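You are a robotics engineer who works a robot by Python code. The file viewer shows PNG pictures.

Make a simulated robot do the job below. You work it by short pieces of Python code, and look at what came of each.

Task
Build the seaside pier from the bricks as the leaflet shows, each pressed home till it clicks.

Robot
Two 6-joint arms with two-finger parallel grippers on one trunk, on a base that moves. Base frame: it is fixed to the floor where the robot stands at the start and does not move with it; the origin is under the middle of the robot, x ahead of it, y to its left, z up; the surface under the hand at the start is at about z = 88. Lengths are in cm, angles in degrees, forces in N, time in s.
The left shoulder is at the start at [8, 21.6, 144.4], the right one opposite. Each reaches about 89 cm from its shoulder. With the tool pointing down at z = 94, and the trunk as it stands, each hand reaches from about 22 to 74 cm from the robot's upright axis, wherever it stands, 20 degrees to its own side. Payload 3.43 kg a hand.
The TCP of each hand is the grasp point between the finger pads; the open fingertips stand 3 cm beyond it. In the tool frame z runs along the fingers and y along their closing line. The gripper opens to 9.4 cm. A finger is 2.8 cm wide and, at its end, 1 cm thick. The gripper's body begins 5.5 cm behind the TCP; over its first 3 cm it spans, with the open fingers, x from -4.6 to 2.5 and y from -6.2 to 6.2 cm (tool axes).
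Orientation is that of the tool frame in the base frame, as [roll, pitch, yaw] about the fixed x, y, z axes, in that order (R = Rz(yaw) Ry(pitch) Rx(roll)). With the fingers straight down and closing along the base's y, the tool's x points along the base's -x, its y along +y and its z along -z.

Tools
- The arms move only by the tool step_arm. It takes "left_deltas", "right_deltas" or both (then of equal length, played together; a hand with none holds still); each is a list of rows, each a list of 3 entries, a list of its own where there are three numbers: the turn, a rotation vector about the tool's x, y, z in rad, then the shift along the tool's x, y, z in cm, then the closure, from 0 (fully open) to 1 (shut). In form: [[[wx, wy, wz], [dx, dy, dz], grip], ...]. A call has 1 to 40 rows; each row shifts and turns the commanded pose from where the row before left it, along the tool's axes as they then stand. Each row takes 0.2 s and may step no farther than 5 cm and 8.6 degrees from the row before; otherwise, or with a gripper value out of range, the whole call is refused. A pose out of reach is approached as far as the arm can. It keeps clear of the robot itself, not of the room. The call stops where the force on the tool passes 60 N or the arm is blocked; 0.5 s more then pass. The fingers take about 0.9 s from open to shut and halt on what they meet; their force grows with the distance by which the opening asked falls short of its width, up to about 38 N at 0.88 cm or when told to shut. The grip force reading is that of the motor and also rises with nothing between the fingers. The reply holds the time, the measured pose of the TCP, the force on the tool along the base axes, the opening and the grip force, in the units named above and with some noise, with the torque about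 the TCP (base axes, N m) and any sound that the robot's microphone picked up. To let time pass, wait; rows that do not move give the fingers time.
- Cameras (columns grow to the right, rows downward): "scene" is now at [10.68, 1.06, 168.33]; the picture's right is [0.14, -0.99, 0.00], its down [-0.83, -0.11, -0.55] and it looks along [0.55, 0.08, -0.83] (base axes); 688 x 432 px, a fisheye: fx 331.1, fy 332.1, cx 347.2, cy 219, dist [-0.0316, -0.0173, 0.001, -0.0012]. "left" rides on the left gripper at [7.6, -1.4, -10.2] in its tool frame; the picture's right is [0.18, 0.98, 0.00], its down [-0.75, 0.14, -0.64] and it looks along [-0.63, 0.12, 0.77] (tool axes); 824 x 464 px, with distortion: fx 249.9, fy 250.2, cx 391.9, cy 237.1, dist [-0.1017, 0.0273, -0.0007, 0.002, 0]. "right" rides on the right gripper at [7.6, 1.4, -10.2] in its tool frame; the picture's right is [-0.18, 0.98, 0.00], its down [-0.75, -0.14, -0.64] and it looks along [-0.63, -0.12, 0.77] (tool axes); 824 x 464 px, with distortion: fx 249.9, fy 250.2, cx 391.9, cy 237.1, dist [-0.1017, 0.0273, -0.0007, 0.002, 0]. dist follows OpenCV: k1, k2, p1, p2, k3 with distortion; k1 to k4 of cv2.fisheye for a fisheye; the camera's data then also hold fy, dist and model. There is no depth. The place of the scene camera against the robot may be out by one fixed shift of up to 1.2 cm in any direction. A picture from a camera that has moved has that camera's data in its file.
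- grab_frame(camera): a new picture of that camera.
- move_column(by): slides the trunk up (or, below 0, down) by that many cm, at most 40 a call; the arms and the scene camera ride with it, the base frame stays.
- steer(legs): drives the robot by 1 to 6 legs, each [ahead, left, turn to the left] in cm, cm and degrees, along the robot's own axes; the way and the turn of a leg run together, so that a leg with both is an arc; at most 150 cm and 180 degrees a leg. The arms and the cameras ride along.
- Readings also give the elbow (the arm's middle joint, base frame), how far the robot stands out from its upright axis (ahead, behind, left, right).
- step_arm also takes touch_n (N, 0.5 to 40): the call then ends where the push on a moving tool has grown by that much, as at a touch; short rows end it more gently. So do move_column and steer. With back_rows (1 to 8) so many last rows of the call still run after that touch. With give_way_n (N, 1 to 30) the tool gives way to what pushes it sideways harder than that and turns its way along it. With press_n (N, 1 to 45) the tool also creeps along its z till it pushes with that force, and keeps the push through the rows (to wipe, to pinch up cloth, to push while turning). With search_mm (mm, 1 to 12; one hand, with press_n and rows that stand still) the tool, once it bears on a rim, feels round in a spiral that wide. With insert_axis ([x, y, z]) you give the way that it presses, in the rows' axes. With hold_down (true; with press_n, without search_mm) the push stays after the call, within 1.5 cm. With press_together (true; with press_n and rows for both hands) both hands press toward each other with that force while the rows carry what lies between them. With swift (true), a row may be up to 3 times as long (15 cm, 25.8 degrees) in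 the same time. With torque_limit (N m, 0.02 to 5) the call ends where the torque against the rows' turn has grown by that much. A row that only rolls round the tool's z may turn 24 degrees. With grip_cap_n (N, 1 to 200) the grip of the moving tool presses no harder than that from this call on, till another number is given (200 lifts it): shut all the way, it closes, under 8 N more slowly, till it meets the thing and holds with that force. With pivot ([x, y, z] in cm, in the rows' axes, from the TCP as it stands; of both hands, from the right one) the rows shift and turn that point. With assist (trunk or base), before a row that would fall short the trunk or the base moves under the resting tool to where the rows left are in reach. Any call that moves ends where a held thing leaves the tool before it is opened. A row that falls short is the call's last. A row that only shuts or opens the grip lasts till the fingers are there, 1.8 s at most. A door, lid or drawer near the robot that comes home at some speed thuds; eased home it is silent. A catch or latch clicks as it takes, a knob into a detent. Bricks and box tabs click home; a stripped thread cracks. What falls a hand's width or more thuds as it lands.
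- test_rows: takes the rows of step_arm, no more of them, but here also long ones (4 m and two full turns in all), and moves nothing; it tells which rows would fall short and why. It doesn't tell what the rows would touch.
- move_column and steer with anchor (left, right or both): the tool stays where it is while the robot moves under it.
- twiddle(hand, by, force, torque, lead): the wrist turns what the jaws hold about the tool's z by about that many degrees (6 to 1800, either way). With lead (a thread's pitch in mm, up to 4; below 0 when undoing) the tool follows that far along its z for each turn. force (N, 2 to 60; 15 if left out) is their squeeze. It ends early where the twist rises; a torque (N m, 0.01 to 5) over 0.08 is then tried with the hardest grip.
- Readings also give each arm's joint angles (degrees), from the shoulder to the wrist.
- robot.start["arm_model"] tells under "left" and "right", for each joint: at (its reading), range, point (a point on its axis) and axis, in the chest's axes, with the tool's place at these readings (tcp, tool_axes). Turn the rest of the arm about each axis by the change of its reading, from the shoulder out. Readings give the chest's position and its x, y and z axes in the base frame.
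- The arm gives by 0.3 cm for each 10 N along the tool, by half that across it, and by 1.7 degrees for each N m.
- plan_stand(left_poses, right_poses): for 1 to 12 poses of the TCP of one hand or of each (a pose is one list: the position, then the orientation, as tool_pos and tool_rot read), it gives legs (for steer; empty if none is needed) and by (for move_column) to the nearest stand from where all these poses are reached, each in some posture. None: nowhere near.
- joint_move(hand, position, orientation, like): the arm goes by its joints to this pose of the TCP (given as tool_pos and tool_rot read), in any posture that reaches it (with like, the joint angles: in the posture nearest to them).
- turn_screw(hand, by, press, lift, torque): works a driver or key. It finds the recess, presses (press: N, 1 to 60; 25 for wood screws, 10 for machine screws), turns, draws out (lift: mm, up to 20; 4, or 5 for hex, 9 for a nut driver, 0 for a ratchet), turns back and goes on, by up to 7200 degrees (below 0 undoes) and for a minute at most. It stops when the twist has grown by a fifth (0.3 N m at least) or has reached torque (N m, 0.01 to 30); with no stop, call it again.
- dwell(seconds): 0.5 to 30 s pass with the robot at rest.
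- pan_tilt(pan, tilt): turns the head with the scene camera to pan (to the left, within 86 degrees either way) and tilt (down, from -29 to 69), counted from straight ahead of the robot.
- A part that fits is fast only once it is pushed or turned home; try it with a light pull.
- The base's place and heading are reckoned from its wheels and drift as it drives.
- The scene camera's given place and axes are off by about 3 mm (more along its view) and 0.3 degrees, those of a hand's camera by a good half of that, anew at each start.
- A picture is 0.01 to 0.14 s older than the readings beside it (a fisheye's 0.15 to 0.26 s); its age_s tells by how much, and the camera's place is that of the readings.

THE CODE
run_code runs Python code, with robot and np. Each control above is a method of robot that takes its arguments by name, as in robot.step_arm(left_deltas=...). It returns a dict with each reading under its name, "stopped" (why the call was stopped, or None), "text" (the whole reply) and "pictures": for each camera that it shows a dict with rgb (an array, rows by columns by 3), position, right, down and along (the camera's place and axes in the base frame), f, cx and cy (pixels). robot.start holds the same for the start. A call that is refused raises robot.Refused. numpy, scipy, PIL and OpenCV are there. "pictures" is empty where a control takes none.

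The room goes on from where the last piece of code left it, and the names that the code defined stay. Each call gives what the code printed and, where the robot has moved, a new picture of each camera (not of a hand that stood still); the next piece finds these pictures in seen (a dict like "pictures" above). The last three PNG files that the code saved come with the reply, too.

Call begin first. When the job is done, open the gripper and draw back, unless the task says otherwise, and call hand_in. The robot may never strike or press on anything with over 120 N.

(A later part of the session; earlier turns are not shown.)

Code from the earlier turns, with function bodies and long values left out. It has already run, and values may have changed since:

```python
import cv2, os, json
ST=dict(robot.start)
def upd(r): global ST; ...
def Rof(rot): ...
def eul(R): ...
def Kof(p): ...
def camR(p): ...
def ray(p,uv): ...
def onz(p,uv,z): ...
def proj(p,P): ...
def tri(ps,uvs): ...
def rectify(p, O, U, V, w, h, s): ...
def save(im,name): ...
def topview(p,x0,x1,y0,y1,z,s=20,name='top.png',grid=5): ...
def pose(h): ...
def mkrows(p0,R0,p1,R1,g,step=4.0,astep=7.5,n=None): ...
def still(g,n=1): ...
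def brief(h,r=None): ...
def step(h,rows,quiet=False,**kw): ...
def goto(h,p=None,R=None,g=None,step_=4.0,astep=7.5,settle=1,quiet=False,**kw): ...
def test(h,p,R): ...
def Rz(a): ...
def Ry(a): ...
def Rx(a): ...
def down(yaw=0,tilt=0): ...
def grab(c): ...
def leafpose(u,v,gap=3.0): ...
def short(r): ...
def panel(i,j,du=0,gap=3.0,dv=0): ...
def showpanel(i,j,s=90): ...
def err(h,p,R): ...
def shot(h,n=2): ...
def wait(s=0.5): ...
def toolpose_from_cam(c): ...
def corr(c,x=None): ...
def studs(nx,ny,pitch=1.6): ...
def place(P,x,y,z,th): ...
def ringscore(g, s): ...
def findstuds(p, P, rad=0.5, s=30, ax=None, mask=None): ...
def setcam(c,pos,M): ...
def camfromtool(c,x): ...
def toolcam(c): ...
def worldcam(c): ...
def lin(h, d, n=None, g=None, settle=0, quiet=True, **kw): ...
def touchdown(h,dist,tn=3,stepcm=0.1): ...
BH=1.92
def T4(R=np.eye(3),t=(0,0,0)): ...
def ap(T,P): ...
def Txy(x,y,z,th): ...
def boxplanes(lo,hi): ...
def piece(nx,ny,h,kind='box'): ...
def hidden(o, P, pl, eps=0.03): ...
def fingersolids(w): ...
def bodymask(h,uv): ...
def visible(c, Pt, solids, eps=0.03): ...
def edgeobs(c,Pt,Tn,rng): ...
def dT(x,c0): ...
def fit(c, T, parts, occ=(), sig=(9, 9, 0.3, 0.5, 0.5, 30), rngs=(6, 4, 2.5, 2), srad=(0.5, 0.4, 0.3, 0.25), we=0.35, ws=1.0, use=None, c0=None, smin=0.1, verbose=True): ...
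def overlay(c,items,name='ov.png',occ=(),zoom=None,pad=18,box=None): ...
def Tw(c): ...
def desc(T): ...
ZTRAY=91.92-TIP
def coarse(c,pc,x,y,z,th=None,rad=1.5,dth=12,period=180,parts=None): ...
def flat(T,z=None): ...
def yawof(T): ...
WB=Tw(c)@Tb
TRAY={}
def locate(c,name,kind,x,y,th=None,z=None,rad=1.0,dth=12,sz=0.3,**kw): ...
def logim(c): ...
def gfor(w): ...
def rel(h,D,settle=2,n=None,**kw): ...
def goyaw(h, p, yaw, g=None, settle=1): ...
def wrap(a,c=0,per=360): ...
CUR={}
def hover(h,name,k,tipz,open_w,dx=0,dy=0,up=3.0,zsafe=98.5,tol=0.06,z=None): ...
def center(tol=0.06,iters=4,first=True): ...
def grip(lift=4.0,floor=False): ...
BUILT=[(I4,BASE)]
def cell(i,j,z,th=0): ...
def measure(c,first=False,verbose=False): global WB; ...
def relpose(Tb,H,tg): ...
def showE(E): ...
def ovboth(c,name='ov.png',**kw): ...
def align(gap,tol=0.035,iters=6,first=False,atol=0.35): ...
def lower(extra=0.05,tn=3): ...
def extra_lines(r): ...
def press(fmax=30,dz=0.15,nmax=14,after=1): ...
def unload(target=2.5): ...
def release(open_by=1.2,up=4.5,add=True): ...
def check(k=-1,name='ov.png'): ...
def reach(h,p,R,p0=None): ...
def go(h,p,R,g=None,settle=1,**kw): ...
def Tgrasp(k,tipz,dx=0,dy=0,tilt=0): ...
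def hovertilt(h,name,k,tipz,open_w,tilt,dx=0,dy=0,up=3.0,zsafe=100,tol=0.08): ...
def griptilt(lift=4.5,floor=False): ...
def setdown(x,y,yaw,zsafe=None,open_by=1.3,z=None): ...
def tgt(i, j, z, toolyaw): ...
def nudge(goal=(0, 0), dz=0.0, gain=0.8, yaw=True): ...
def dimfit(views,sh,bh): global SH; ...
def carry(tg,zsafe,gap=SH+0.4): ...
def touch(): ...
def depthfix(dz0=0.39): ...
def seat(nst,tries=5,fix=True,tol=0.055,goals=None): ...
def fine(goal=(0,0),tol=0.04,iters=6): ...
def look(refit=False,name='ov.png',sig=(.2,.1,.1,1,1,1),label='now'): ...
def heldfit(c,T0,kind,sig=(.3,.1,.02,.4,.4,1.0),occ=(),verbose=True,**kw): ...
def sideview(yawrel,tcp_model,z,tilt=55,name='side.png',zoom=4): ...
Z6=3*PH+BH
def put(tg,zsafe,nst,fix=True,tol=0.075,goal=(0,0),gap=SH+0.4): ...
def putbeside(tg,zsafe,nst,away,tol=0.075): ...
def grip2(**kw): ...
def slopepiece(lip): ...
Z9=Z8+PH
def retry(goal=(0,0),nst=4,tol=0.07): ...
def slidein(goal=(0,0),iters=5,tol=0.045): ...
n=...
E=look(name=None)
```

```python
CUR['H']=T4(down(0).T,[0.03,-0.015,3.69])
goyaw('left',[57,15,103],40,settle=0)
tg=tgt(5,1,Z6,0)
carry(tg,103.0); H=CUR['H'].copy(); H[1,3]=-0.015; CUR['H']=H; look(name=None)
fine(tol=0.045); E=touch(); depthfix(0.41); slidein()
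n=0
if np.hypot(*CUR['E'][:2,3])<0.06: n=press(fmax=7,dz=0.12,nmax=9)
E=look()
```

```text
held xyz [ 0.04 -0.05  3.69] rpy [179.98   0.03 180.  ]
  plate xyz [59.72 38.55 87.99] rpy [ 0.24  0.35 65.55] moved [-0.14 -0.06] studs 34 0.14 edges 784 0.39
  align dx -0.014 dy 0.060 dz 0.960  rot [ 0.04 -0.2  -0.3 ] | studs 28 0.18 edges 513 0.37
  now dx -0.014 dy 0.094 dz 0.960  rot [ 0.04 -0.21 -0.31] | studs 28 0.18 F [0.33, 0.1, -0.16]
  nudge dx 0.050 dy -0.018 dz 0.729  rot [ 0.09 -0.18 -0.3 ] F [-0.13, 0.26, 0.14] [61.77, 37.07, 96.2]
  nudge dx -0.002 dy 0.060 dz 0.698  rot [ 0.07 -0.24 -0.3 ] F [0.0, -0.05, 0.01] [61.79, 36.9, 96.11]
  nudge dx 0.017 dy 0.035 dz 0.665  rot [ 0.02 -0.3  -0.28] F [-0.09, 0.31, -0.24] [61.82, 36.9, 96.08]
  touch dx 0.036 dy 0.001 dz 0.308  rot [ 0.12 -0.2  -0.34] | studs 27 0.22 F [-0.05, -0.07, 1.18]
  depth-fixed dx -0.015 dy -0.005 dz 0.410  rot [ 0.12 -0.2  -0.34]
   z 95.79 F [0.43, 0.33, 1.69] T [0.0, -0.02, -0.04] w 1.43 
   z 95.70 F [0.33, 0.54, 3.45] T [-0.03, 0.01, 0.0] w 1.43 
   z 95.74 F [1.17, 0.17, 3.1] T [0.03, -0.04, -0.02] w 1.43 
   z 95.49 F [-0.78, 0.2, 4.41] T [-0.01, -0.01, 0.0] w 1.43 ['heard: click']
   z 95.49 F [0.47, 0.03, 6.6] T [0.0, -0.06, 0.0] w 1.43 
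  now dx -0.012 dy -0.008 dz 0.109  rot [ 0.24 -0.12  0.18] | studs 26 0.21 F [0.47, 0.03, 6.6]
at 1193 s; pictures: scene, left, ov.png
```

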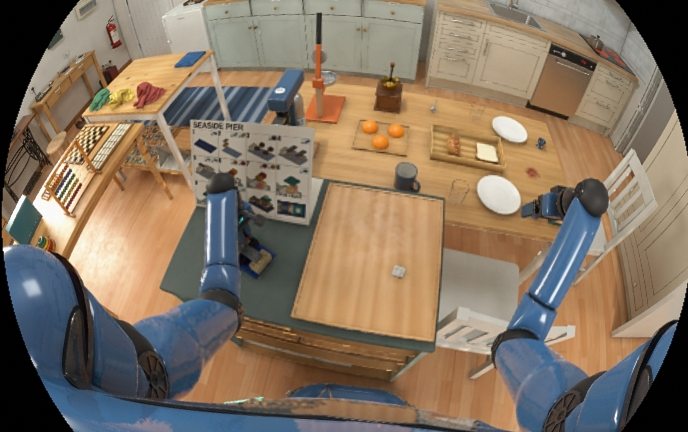

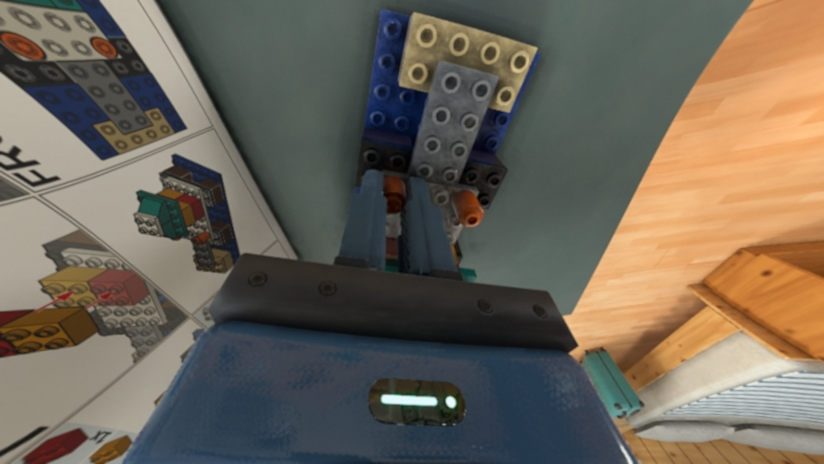

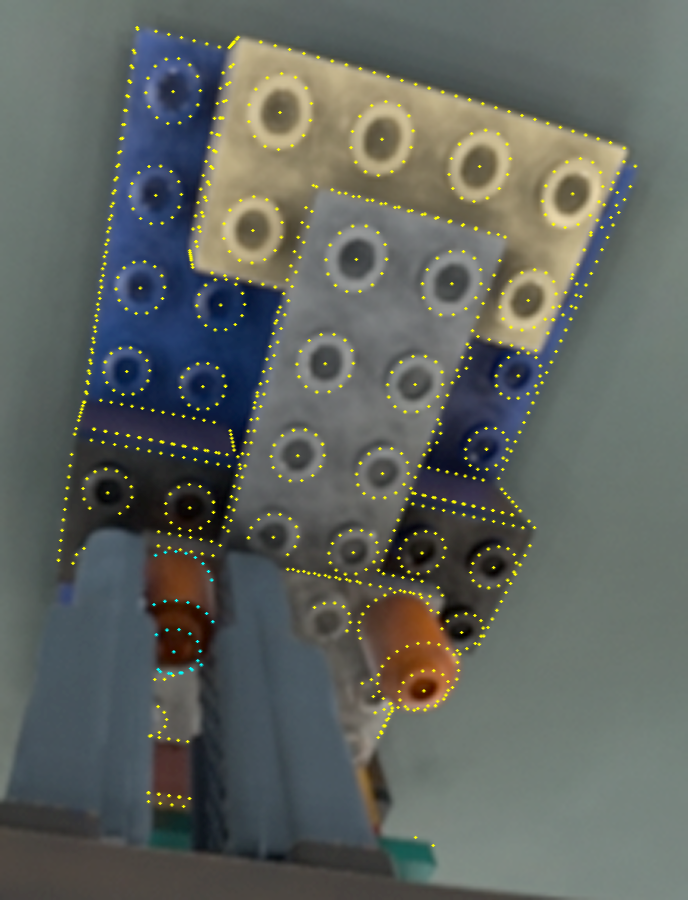

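```python
import inspect
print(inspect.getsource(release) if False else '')
r=release(up=7.5)
print(ST.get('left',None) if isinstance(ST,dict) else None)
```

```text
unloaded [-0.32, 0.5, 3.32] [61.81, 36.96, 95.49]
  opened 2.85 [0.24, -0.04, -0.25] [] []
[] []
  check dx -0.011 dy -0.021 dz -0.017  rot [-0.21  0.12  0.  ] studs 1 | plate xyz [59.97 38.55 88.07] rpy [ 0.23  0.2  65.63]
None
at 1199 s; pictures: scene, left, ov.png
```

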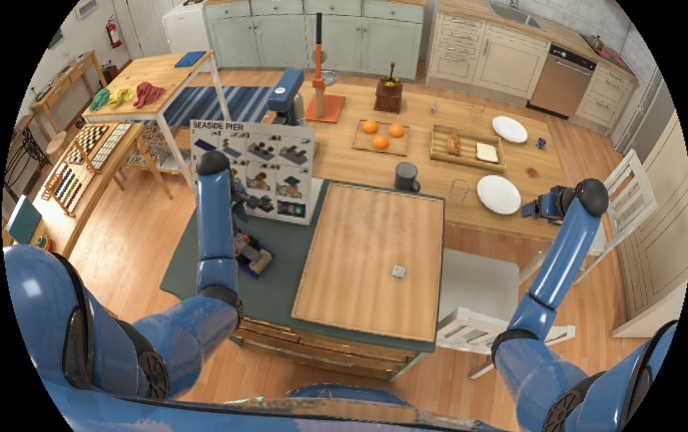

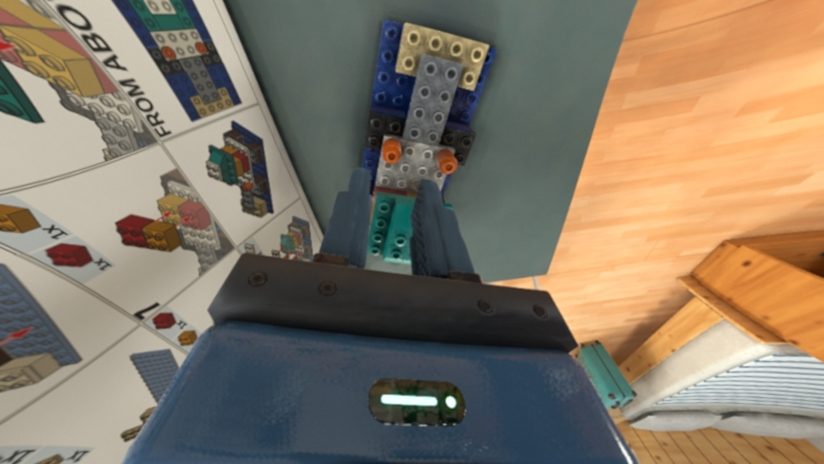

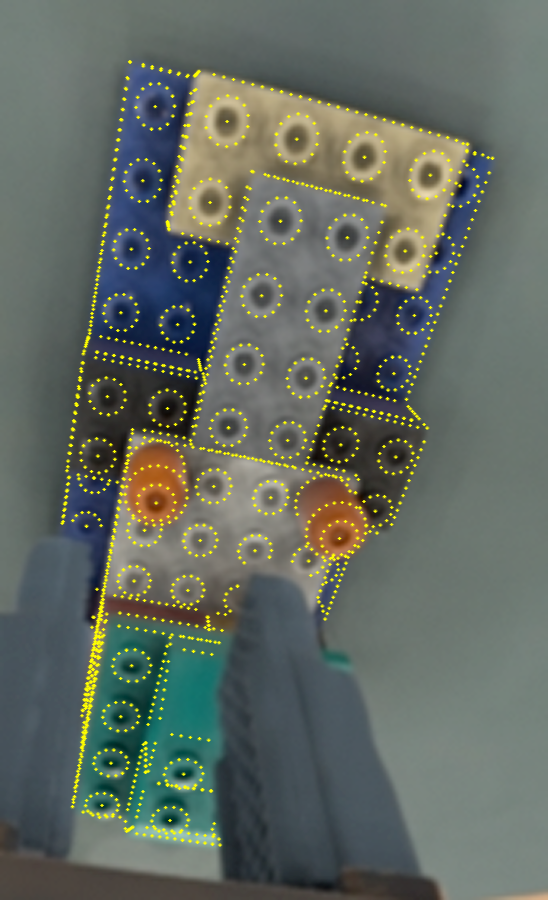

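```python
r=goyaw('left',[58,15,103],0,settle=0)
HW=dict(we=0.15,ws=1.0)
hover('left','whiteS',0,0.1,4.5,up=2.5,zsafe=98)
```

```text
whiteS xyz [59.25 -8.26 88.8 ] rpy [  0.01   0.03 -12.39] score 0.37 0.60
  center err [ 0.15 -0.11  0.07] [ 0.19 -0.07 -0.21]
  center err [0.06 0.04 0.02] [ 0.19 -0.09 -0.28]
at 1206 s; pictures: scene, left, ov.png
```

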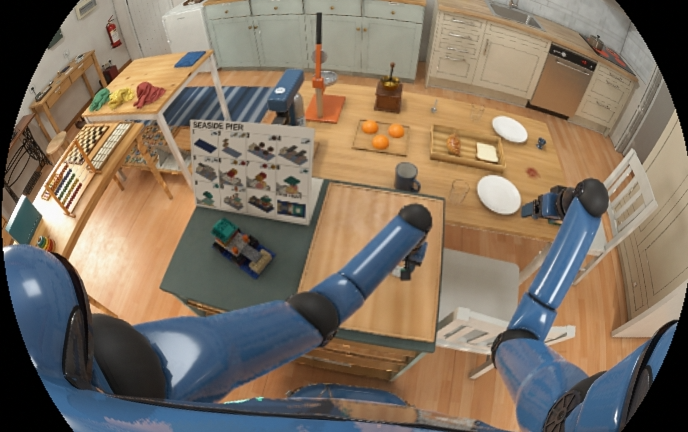

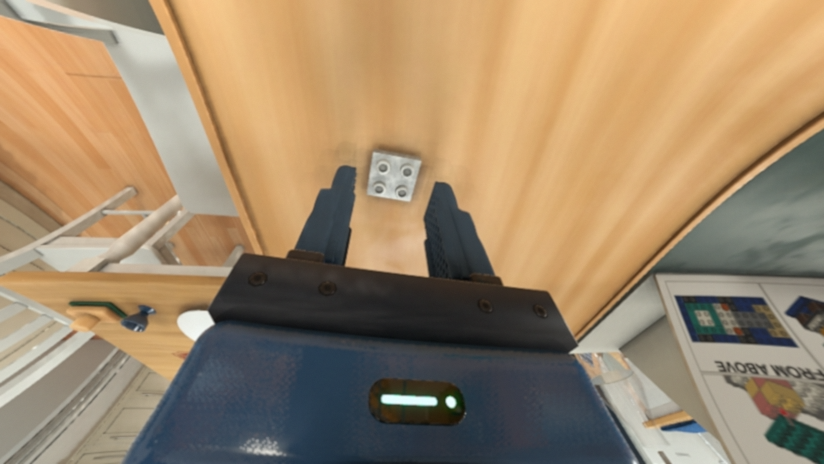

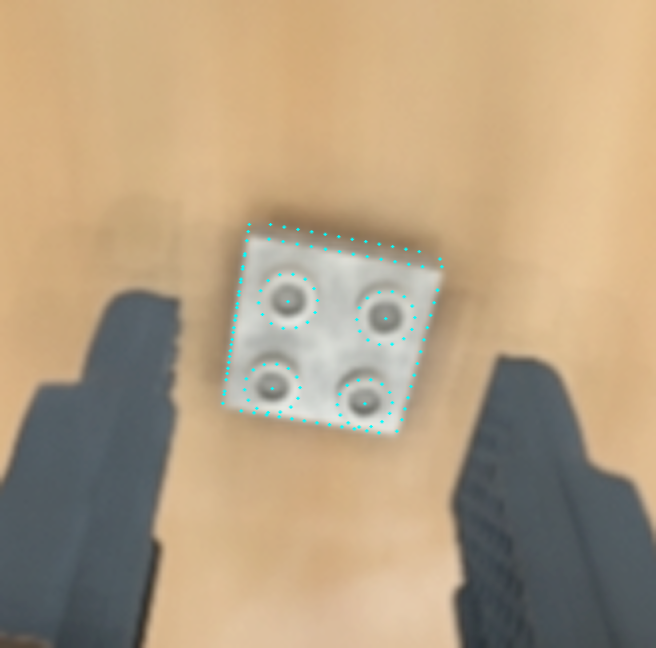

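```python
grip(floor=True)
CUR['H']=heldfit(CUR['c'],CUR['H'],'p22',sig=(.3,.1,.12,.3,.3,1))
```

```text
floor at [59.2, -8.29, 92.0] True
   fit dx [-0.02 -0.    0.05 -0.01 -0.09 -0.  ] studs 4 (0.09 px) edges 77 (0.29 px)
  before shut xyz [ 0.02 -0.    3.03] rpy [ 179.99    0.09 -180.  ]
left t 1212.7 pos [59.27, -8.28, 91.98] rot [-179.9, 0.0, 167.4] F [-0.1, -0.2, 1.0] T [0.0, 0.0, 0.01] w 3.1 gf 37.8 | stop: None
   >> left joints allow a turn about the tool's z of: [190.0, -150.0]
  meanF [-0.13, -0.55, 0.88]
   fit dx [ 0.02 -0.02  0.   -0.02 -0.27  0.38] studs 4 (0.36 px) edges 37 (0.41 px)
  held xyz [-0.01 -0.02  3.11] rpy [179.98   0.27 179.62] w 3.1 gf 37.8 z prior 3.11
   fit dx [-0.03 -0.01  0.05 -0.02 -0.13  0.14] studs 4 (0.34 px) edges 39 (0.46 px)
at 1215 s; pictures: scene, left, held.png
```

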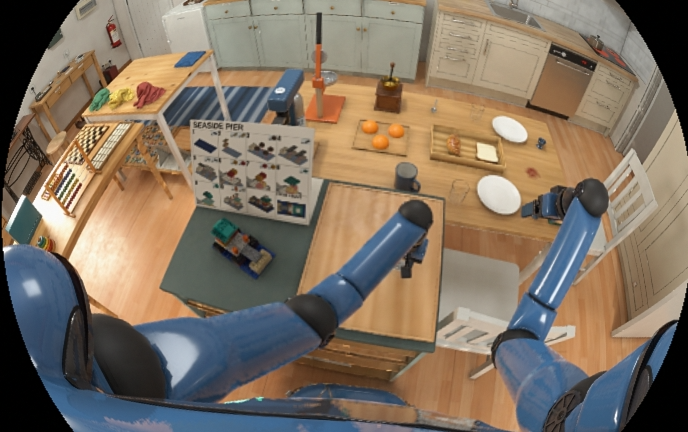

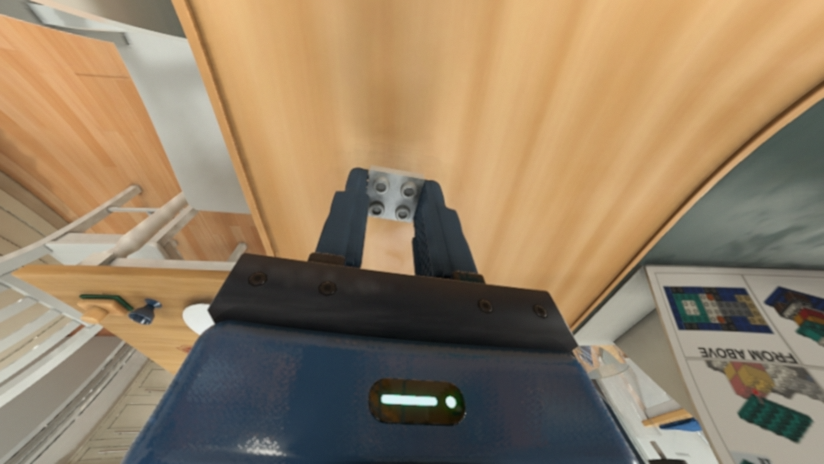

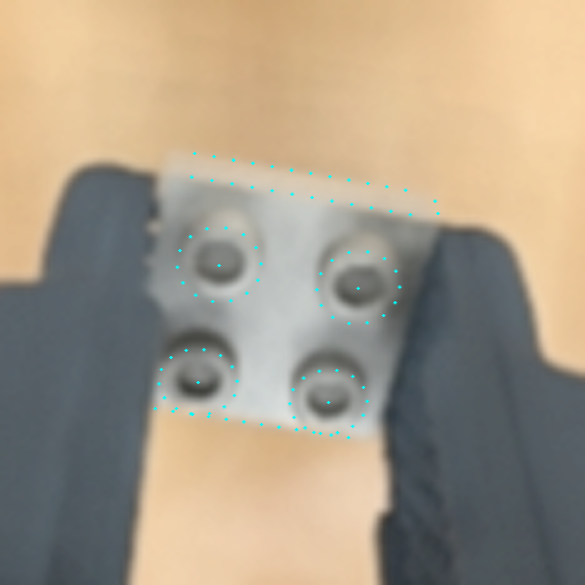

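```python
r=goyaw('left',[61,10,104.5],50,settle=0)
put(tgt(8.5,2.5,Z9+BH,0),104.8,4,fix=False)
```

```text
held xyz [ 0.04 -0.02  3.06] rpy [179.96   0.45 179.84]
  plate xyz [59.95 38.58 87.98] rpy [ 0.31  0.05 65.68] moved [-0.03  0.03] studs 27 0.18 edges 617 0.45
  align dx -0.075 dy -0.014 dz 0.819  rot [ 0.03 -0.3   0.27] | studs 23 0.21 edges 557 0.44
  align dx 0.037 dy 0.095 dz 0.856  rot [-0.27  0.11  0.25] | studs 23 0.21 edges 566 0.46
  align dx -0.042 dy 0.023 dz 0.841  rot [-0.35  0.08 -0.3 ] | studs 24 0.19 edges 562 0.44
  nudge dx -0.015 dy -0.010 dz 0.680  rot [-0.32  0.15 -0.33] F [-0.08, 0.02, -0.09] [61.9, 43.03, 102.02]
  touch dx 0.006 dy 0.015 dz 0.355  rot [-0.13  0.08 -0.01] | studs 23 0.20 F [-0.63, -0.14, 0.86]
   z 101.54 F [1.15, 0.7, 2.73] T [0.05, -0.03, 0.02] w 3.10 
   z 101.51 F [1.55, 0.83, 5.53] T [0.04, -0.05, 0.04] w 3.10 
   z 101.57 F [0.93, 0.45, 7.79] T [0.0, -0.02, 0.0] w 3.10 
   z 101.38 F [0.81, 0.69, 7.44] T [0.0, -0.01, 0.0] w 3.10 
   z 101.34 F [-0.3, 0.38, 9.42] T [0.02, 0.01, 0.07] w 3.10 ['heard: click']
   z 101.34 F [0.39, 0.29, 13.35] T [-0.03, 0.08, 0.02] w 3.10 
  now dx 0.003 dy 0.008 dz 0.025  rot [-0.42 -0.12 -0.12] | studs 23 0.16 F [0.39, 0.29, 13.35]
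at 1232 s; pictures: scene, left, ov.png
```

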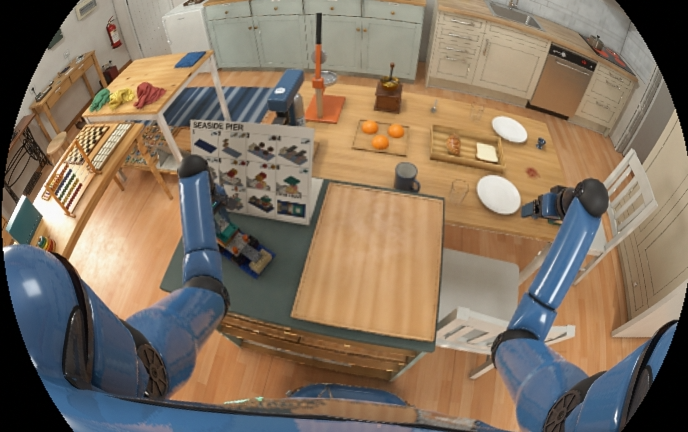

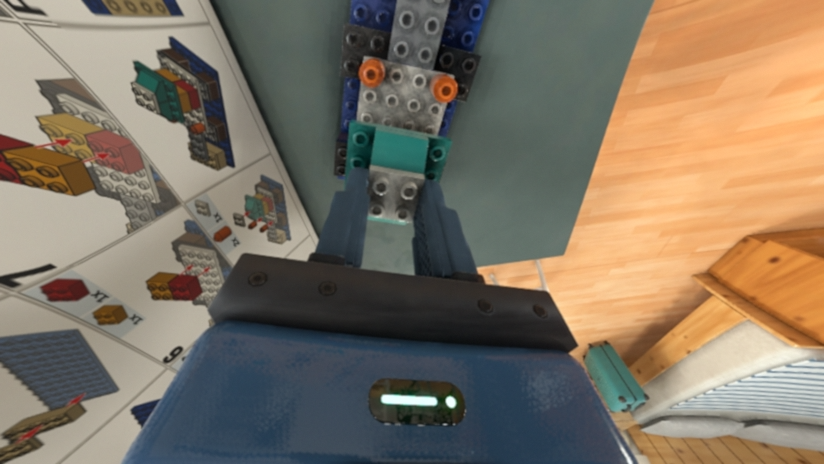

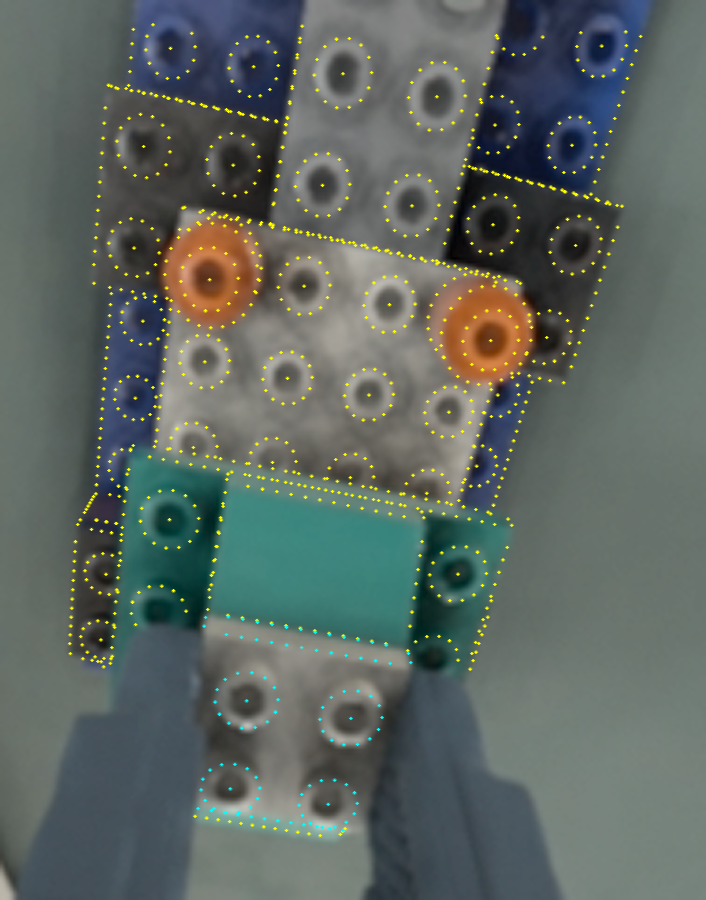

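```python
r=release(up=4.5)
import inspect
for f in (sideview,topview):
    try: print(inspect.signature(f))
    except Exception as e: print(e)
print([ (b[0] if isinstance(b,(tuple,list)) else b) for b in BUILT][:30])
```

```text
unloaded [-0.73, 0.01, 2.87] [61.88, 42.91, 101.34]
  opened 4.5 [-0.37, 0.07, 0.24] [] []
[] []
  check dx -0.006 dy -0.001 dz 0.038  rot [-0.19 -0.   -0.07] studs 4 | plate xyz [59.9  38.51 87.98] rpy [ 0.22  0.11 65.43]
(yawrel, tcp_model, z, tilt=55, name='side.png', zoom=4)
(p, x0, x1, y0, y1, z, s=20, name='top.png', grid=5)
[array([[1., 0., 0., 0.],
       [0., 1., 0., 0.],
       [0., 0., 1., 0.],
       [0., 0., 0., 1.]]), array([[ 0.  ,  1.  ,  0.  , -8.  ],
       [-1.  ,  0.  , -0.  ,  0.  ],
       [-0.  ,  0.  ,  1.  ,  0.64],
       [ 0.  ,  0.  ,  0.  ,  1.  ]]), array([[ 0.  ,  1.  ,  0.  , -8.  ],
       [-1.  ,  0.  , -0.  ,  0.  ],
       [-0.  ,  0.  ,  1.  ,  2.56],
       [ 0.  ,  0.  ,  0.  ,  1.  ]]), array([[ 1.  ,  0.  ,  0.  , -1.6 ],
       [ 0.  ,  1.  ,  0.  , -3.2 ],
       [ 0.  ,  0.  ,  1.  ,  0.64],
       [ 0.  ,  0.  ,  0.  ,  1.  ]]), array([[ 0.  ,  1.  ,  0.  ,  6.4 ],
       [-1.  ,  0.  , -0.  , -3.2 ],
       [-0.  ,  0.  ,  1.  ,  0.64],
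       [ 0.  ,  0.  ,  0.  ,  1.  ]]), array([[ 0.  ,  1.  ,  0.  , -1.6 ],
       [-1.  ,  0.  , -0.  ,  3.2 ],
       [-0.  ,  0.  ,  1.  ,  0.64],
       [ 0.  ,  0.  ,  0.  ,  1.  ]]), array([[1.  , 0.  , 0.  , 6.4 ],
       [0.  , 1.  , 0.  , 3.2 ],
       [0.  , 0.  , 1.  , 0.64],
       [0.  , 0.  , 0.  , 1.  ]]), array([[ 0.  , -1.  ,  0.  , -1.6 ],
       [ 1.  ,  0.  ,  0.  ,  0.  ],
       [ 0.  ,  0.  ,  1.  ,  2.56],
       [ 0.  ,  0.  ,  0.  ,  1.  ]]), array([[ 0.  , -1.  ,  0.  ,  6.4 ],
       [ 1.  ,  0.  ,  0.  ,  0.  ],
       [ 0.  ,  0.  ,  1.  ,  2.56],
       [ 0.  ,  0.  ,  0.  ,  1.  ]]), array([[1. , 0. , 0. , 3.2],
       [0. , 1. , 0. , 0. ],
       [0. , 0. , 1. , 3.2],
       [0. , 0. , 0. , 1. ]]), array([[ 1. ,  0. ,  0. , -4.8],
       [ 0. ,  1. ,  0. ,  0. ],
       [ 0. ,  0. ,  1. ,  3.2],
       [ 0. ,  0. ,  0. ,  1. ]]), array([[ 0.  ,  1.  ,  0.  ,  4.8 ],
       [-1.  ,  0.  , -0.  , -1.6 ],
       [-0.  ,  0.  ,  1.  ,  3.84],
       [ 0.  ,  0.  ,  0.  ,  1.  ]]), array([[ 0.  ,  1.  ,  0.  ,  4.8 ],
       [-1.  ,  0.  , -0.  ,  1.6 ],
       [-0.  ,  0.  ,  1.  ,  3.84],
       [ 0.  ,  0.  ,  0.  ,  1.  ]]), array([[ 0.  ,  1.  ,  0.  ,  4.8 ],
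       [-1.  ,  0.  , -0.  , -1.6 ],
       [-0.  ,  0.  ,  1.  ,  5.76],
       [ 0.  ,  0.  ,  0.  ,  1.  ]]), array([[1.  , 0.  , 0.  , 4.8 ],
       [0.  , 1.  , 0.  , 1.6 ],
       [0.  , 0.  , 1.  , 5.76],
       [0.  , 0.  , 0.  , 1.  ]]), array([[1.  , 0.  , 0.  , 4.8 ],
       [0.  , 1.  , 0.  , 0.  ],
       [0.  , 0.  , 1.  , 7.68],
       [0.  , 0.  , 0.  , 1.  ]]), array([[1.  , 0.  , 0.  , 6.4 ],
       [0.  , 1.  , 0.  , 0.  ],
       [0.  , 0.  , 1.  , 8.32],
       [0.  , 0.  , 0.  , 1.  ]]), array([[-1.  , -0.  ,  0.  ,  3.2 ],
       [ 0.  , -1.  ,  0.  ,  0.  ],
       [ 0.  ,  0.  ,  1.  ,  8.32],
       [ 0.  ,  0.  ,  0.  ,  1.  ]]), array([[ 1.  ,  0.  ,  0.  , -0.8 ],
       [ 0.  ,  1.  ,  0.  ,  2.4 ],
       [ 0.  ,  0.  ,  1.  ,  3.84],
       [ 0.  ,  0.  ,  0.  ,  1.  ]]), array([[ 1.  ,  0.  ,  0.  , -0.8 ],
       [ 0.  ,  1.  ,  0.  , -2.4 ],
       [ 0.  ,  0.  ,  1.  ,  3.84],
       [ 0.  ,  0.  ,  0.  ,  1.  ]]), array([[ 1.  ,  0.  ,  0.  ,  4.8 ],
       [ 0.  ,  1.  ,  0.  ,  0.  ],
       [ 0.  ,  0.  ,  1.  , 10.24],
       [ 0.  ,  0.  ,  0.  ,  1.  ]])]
at 1240 s; pictures: scene, left, ov.png
```

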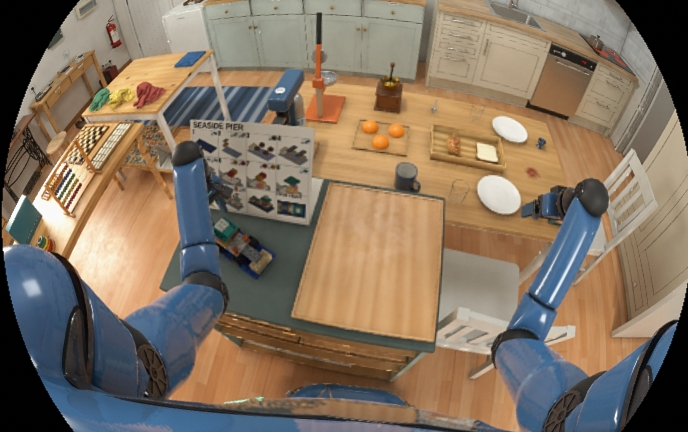

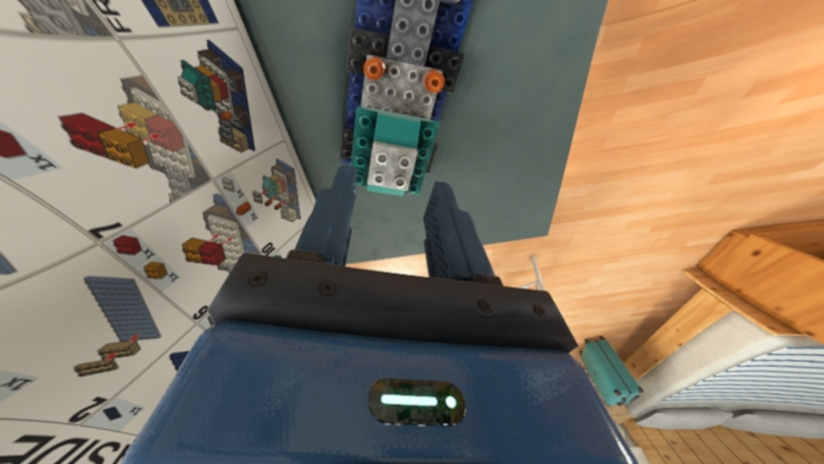

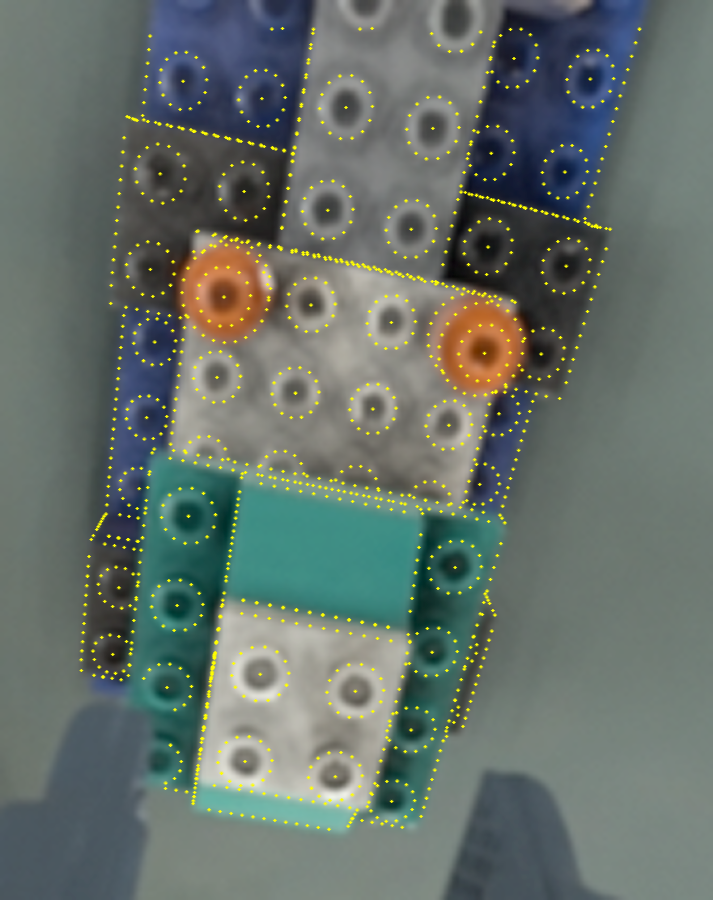

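```python
import dis
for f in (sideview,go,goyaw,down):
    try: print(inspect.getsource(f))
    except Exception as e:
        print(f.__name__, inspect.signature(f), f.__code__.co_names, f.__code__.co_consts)
dis.dis(sideview)
```

```text
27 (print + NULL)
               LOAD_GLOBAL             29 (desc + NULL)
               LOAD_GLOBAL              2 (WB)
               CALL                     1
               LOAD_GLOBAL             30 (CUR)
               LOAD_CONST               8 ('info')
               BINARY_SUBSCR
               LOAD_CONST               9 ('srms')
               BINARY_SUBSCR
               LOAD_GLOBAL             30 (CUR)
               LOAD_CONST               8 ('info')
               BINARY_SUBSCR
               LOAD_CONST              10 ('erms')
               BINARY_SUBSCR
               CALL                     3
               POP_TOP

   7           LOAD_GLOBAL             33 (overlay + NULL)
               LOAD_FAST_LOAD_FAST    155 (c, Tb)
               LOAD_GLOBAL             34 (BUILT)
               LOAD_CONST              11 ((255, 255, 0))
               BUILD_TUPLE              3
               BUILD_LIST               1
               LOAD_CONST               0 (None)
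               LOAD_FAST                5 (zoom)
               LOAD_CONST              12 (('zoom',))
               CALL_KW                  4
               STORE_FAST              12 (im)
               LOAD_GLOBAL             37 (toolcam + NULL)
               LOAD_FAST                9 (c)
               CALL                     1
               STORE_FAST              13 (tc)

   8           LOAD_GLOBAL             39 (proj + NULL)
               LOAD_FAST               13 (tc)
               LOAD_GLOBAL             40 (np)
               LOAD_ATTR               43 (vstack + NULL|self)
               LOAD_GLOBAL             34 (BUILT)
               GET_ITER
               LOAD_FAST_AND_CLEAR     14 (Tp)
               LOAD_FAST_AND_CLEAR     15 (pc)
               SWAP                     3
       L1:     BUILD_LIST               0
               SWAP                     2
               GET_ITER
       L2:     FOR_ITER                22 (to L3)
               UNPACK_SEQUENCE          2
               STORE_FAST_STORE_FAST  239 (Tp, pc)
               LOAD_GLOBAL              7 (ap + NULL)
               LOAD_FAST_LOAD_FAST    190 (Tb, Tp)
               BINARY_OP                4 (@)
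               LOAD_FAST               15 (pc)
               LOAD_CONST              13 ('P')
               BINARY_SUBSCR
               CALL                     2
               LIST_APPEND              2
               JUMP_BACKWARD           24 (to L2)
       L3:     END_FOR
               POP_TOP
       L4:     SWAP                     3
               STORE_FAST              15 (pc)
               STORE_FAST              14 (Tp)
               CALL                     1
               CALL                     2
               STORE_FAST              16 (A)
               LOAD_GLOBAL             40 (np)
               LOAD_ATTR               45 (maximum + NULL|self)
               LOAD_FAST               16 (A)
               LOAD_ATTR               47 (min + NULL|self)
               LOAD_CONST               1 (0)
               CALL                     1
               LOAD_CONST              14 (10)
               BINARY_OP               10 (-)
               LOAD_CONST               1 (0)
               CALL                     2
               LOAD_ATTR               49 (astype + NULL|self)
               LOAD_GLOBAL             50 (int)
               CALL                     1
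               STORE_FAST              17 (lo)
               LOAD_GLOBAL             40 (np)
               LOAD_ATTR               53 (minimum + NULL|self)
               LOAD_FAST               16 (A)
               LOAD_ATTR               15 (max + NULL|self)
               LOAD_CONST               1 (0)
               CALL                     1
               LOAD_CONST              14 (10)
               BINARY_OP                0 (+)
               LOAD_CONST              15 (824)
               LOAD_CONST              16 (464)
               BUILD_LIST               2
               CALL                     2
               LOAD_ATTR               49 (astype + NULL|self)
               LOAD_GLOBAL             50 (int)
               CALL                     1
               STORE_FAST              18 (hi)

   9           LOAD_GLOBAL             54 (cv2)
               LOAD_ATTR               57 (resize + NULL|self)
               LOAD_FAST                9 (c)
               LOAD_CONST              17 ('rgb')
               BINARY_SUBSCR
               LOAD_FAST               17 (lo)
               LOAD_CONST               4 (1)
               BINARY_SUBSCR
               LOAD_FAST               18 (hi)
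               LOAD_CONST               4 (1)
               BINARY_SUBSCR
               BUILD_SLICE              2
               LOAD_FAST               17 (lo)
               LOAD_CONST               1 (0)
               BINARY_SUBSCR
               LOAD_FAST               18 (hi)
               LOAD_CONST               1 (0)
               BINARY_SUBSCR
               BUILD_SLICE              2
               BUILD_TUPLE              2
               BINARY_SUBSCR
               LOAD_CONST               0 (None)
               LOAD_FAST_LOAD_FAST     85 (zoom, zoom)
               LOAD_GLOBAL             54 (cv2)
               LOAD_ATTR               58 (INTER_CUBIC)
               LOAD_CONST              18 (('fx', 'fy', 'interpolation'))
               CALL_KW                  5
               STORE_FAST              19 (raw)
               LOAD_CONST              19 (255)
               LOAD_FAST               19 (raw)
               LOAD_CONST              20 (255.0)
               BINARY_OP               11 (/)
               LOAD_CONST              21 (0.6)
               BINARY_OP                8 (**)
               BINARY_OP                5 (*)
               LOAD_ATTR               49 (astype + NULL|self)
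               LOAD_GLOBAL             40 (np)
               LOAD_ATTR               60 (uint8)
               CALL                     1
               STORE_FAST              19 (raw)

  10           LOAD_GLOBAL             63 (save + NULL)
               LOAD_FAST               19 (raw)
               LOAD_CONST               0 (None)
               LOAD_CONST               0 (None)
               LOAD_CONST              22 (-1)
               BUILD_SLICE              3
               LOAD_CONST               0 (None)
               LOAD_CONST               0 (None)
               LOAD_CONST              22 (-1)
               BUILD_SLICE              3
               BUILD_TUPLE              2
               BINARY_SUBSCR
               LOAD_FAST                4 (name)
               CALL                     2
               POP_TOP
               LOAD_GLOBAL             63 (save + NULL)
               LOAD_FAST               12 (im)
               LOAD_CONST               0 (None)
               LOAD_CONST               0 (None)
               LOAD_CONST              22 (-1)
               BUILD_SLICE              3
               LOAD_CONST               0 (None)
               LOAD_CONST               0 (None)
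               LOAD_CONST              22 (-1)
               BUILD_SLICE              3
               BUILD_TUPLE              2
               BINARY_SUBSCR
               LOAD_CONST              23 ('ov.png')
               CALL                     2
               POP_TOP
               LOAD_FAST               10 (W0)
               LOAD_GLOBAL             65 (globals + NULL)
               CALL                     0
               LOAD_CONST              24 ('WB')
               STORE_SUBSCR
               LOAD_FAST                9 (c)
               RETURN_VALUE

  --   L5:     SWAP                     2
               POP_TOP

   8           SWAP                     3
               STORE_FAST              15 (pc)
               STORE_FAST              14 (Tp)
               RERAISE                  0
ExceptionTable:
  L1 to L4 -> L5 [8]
at 1240 s; pictures: none, as the robot has not moved
```

```python
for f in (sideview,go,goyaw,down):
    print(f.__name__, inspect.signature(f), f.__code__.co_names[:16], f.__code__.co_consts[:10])
ins=[(i.opname,i.argrepr) for i in dis.get_instructions(sideview)][:70]
print(' '.join(a for o,a in ins if a))
print(desc(WB))
print(np.round(down(65,55),2) if not isinstance(down(65,55),tuple) else down(65,55))
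p=seen['left']; print(p['position'],p['along'])
```

```text
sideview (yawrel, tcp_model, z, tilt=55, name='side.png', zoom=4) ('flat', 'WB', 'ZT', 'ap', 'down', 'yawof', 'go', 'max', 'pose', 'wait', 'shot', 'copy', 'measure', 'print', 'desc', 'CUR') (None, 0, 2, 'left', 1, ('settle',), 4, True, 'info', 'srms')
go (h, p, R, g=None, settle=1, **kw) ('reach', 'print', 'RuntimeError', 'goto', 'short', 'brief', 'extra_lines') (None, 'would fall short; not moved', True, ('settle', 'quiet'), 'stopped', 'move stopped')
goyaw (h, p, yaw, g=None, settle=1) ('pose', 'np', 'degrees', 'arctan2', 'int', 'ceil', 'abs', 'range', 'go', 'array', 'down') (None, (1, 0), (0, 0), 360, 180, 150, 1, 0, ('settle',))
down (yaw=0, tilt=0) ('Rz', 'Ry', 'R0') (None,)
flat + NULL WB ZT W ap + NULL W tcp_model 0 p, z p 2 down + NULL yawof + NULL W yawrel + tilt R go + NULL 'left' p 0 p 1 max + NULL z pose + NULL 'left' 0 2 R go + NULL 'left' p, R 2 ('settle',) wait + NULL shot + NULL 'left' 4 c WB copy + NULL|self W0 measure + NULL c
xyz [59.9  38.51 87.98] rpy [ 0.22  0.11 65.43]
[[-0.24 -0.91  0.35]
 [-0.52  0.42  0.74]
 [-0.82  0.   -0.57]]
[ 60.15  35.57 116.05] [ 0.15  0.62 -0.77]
at 1240 s; pictures: none, as the robot has not moved
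```

```python
c=sideview(-90,(1.5,7.5),102.5,zoom=4)
print(pose('left')[0])
```

```text
xyz [59.76 38.43 87.98] rpy [ 0.26  0.22 65.48] 0.23742569385965906 0.5669548529301878
[ 53.57  43.04 102.4 ]
at 1245 s; pictures: scene, left, side.png, ov.png
```

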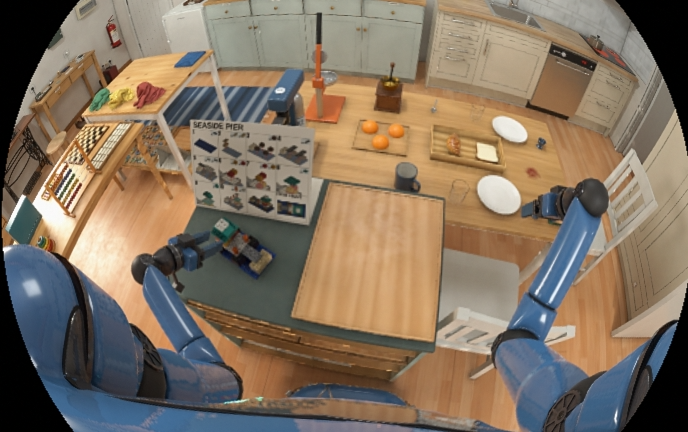

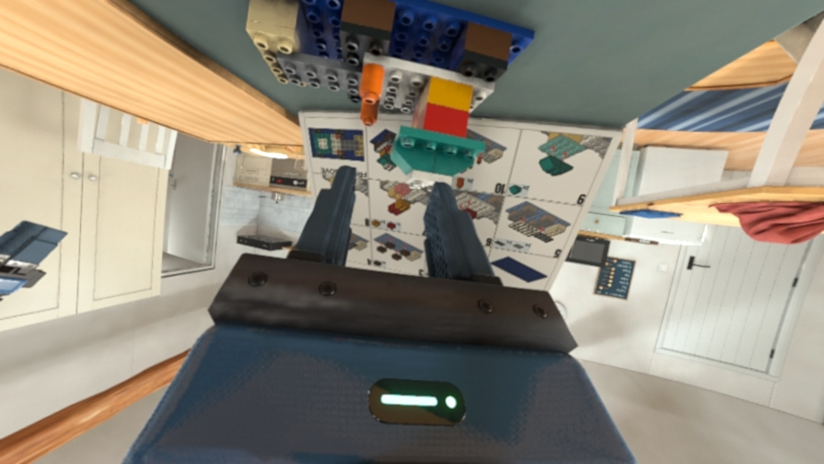

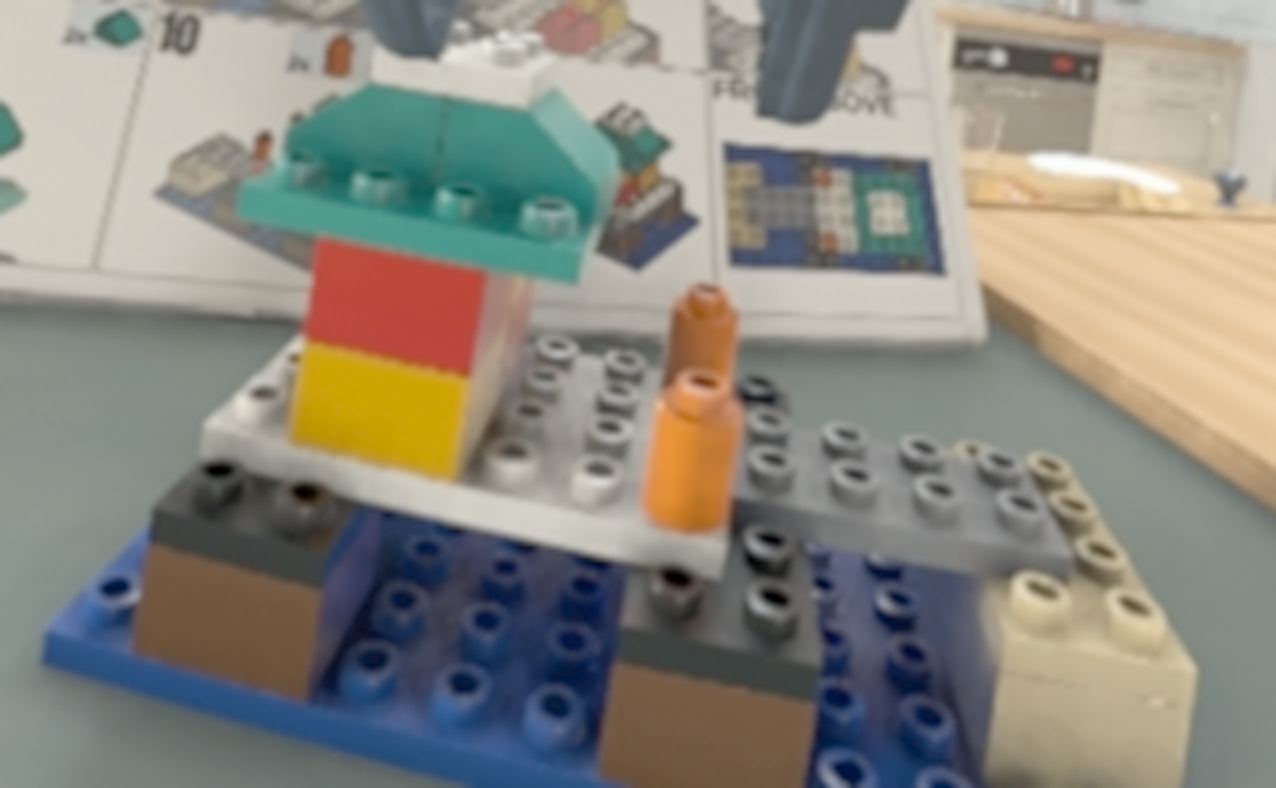

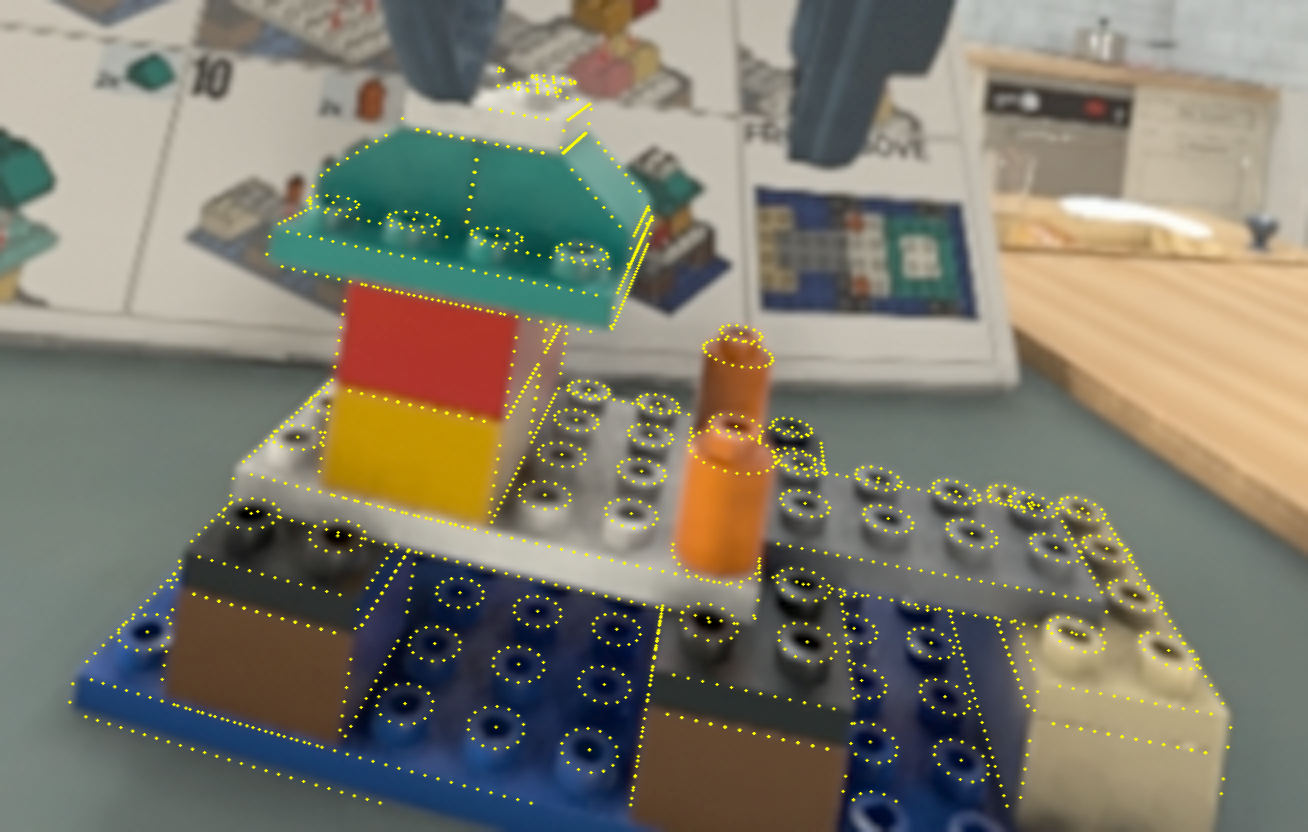

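```python
p,R=pose('left')[:2]
go('left',[p[0]-1,p[1],107],R,settle=0)
go('left',[62,29,107],down(0,50),settle=1)
go('left',[63,29,104],down(0,50),settle=2)
c=shot('left',4)
im=c['rgb'][0:260,200:640]
save(cv2.resize(im,None,fx=3.2,fy=3.2,interpolation=cv2.INTER_CUBIC)[::-1,::-1],'leaf_final.png')
```

```text
at 1248 s; pictures: scene, left, leaf_final.png
```

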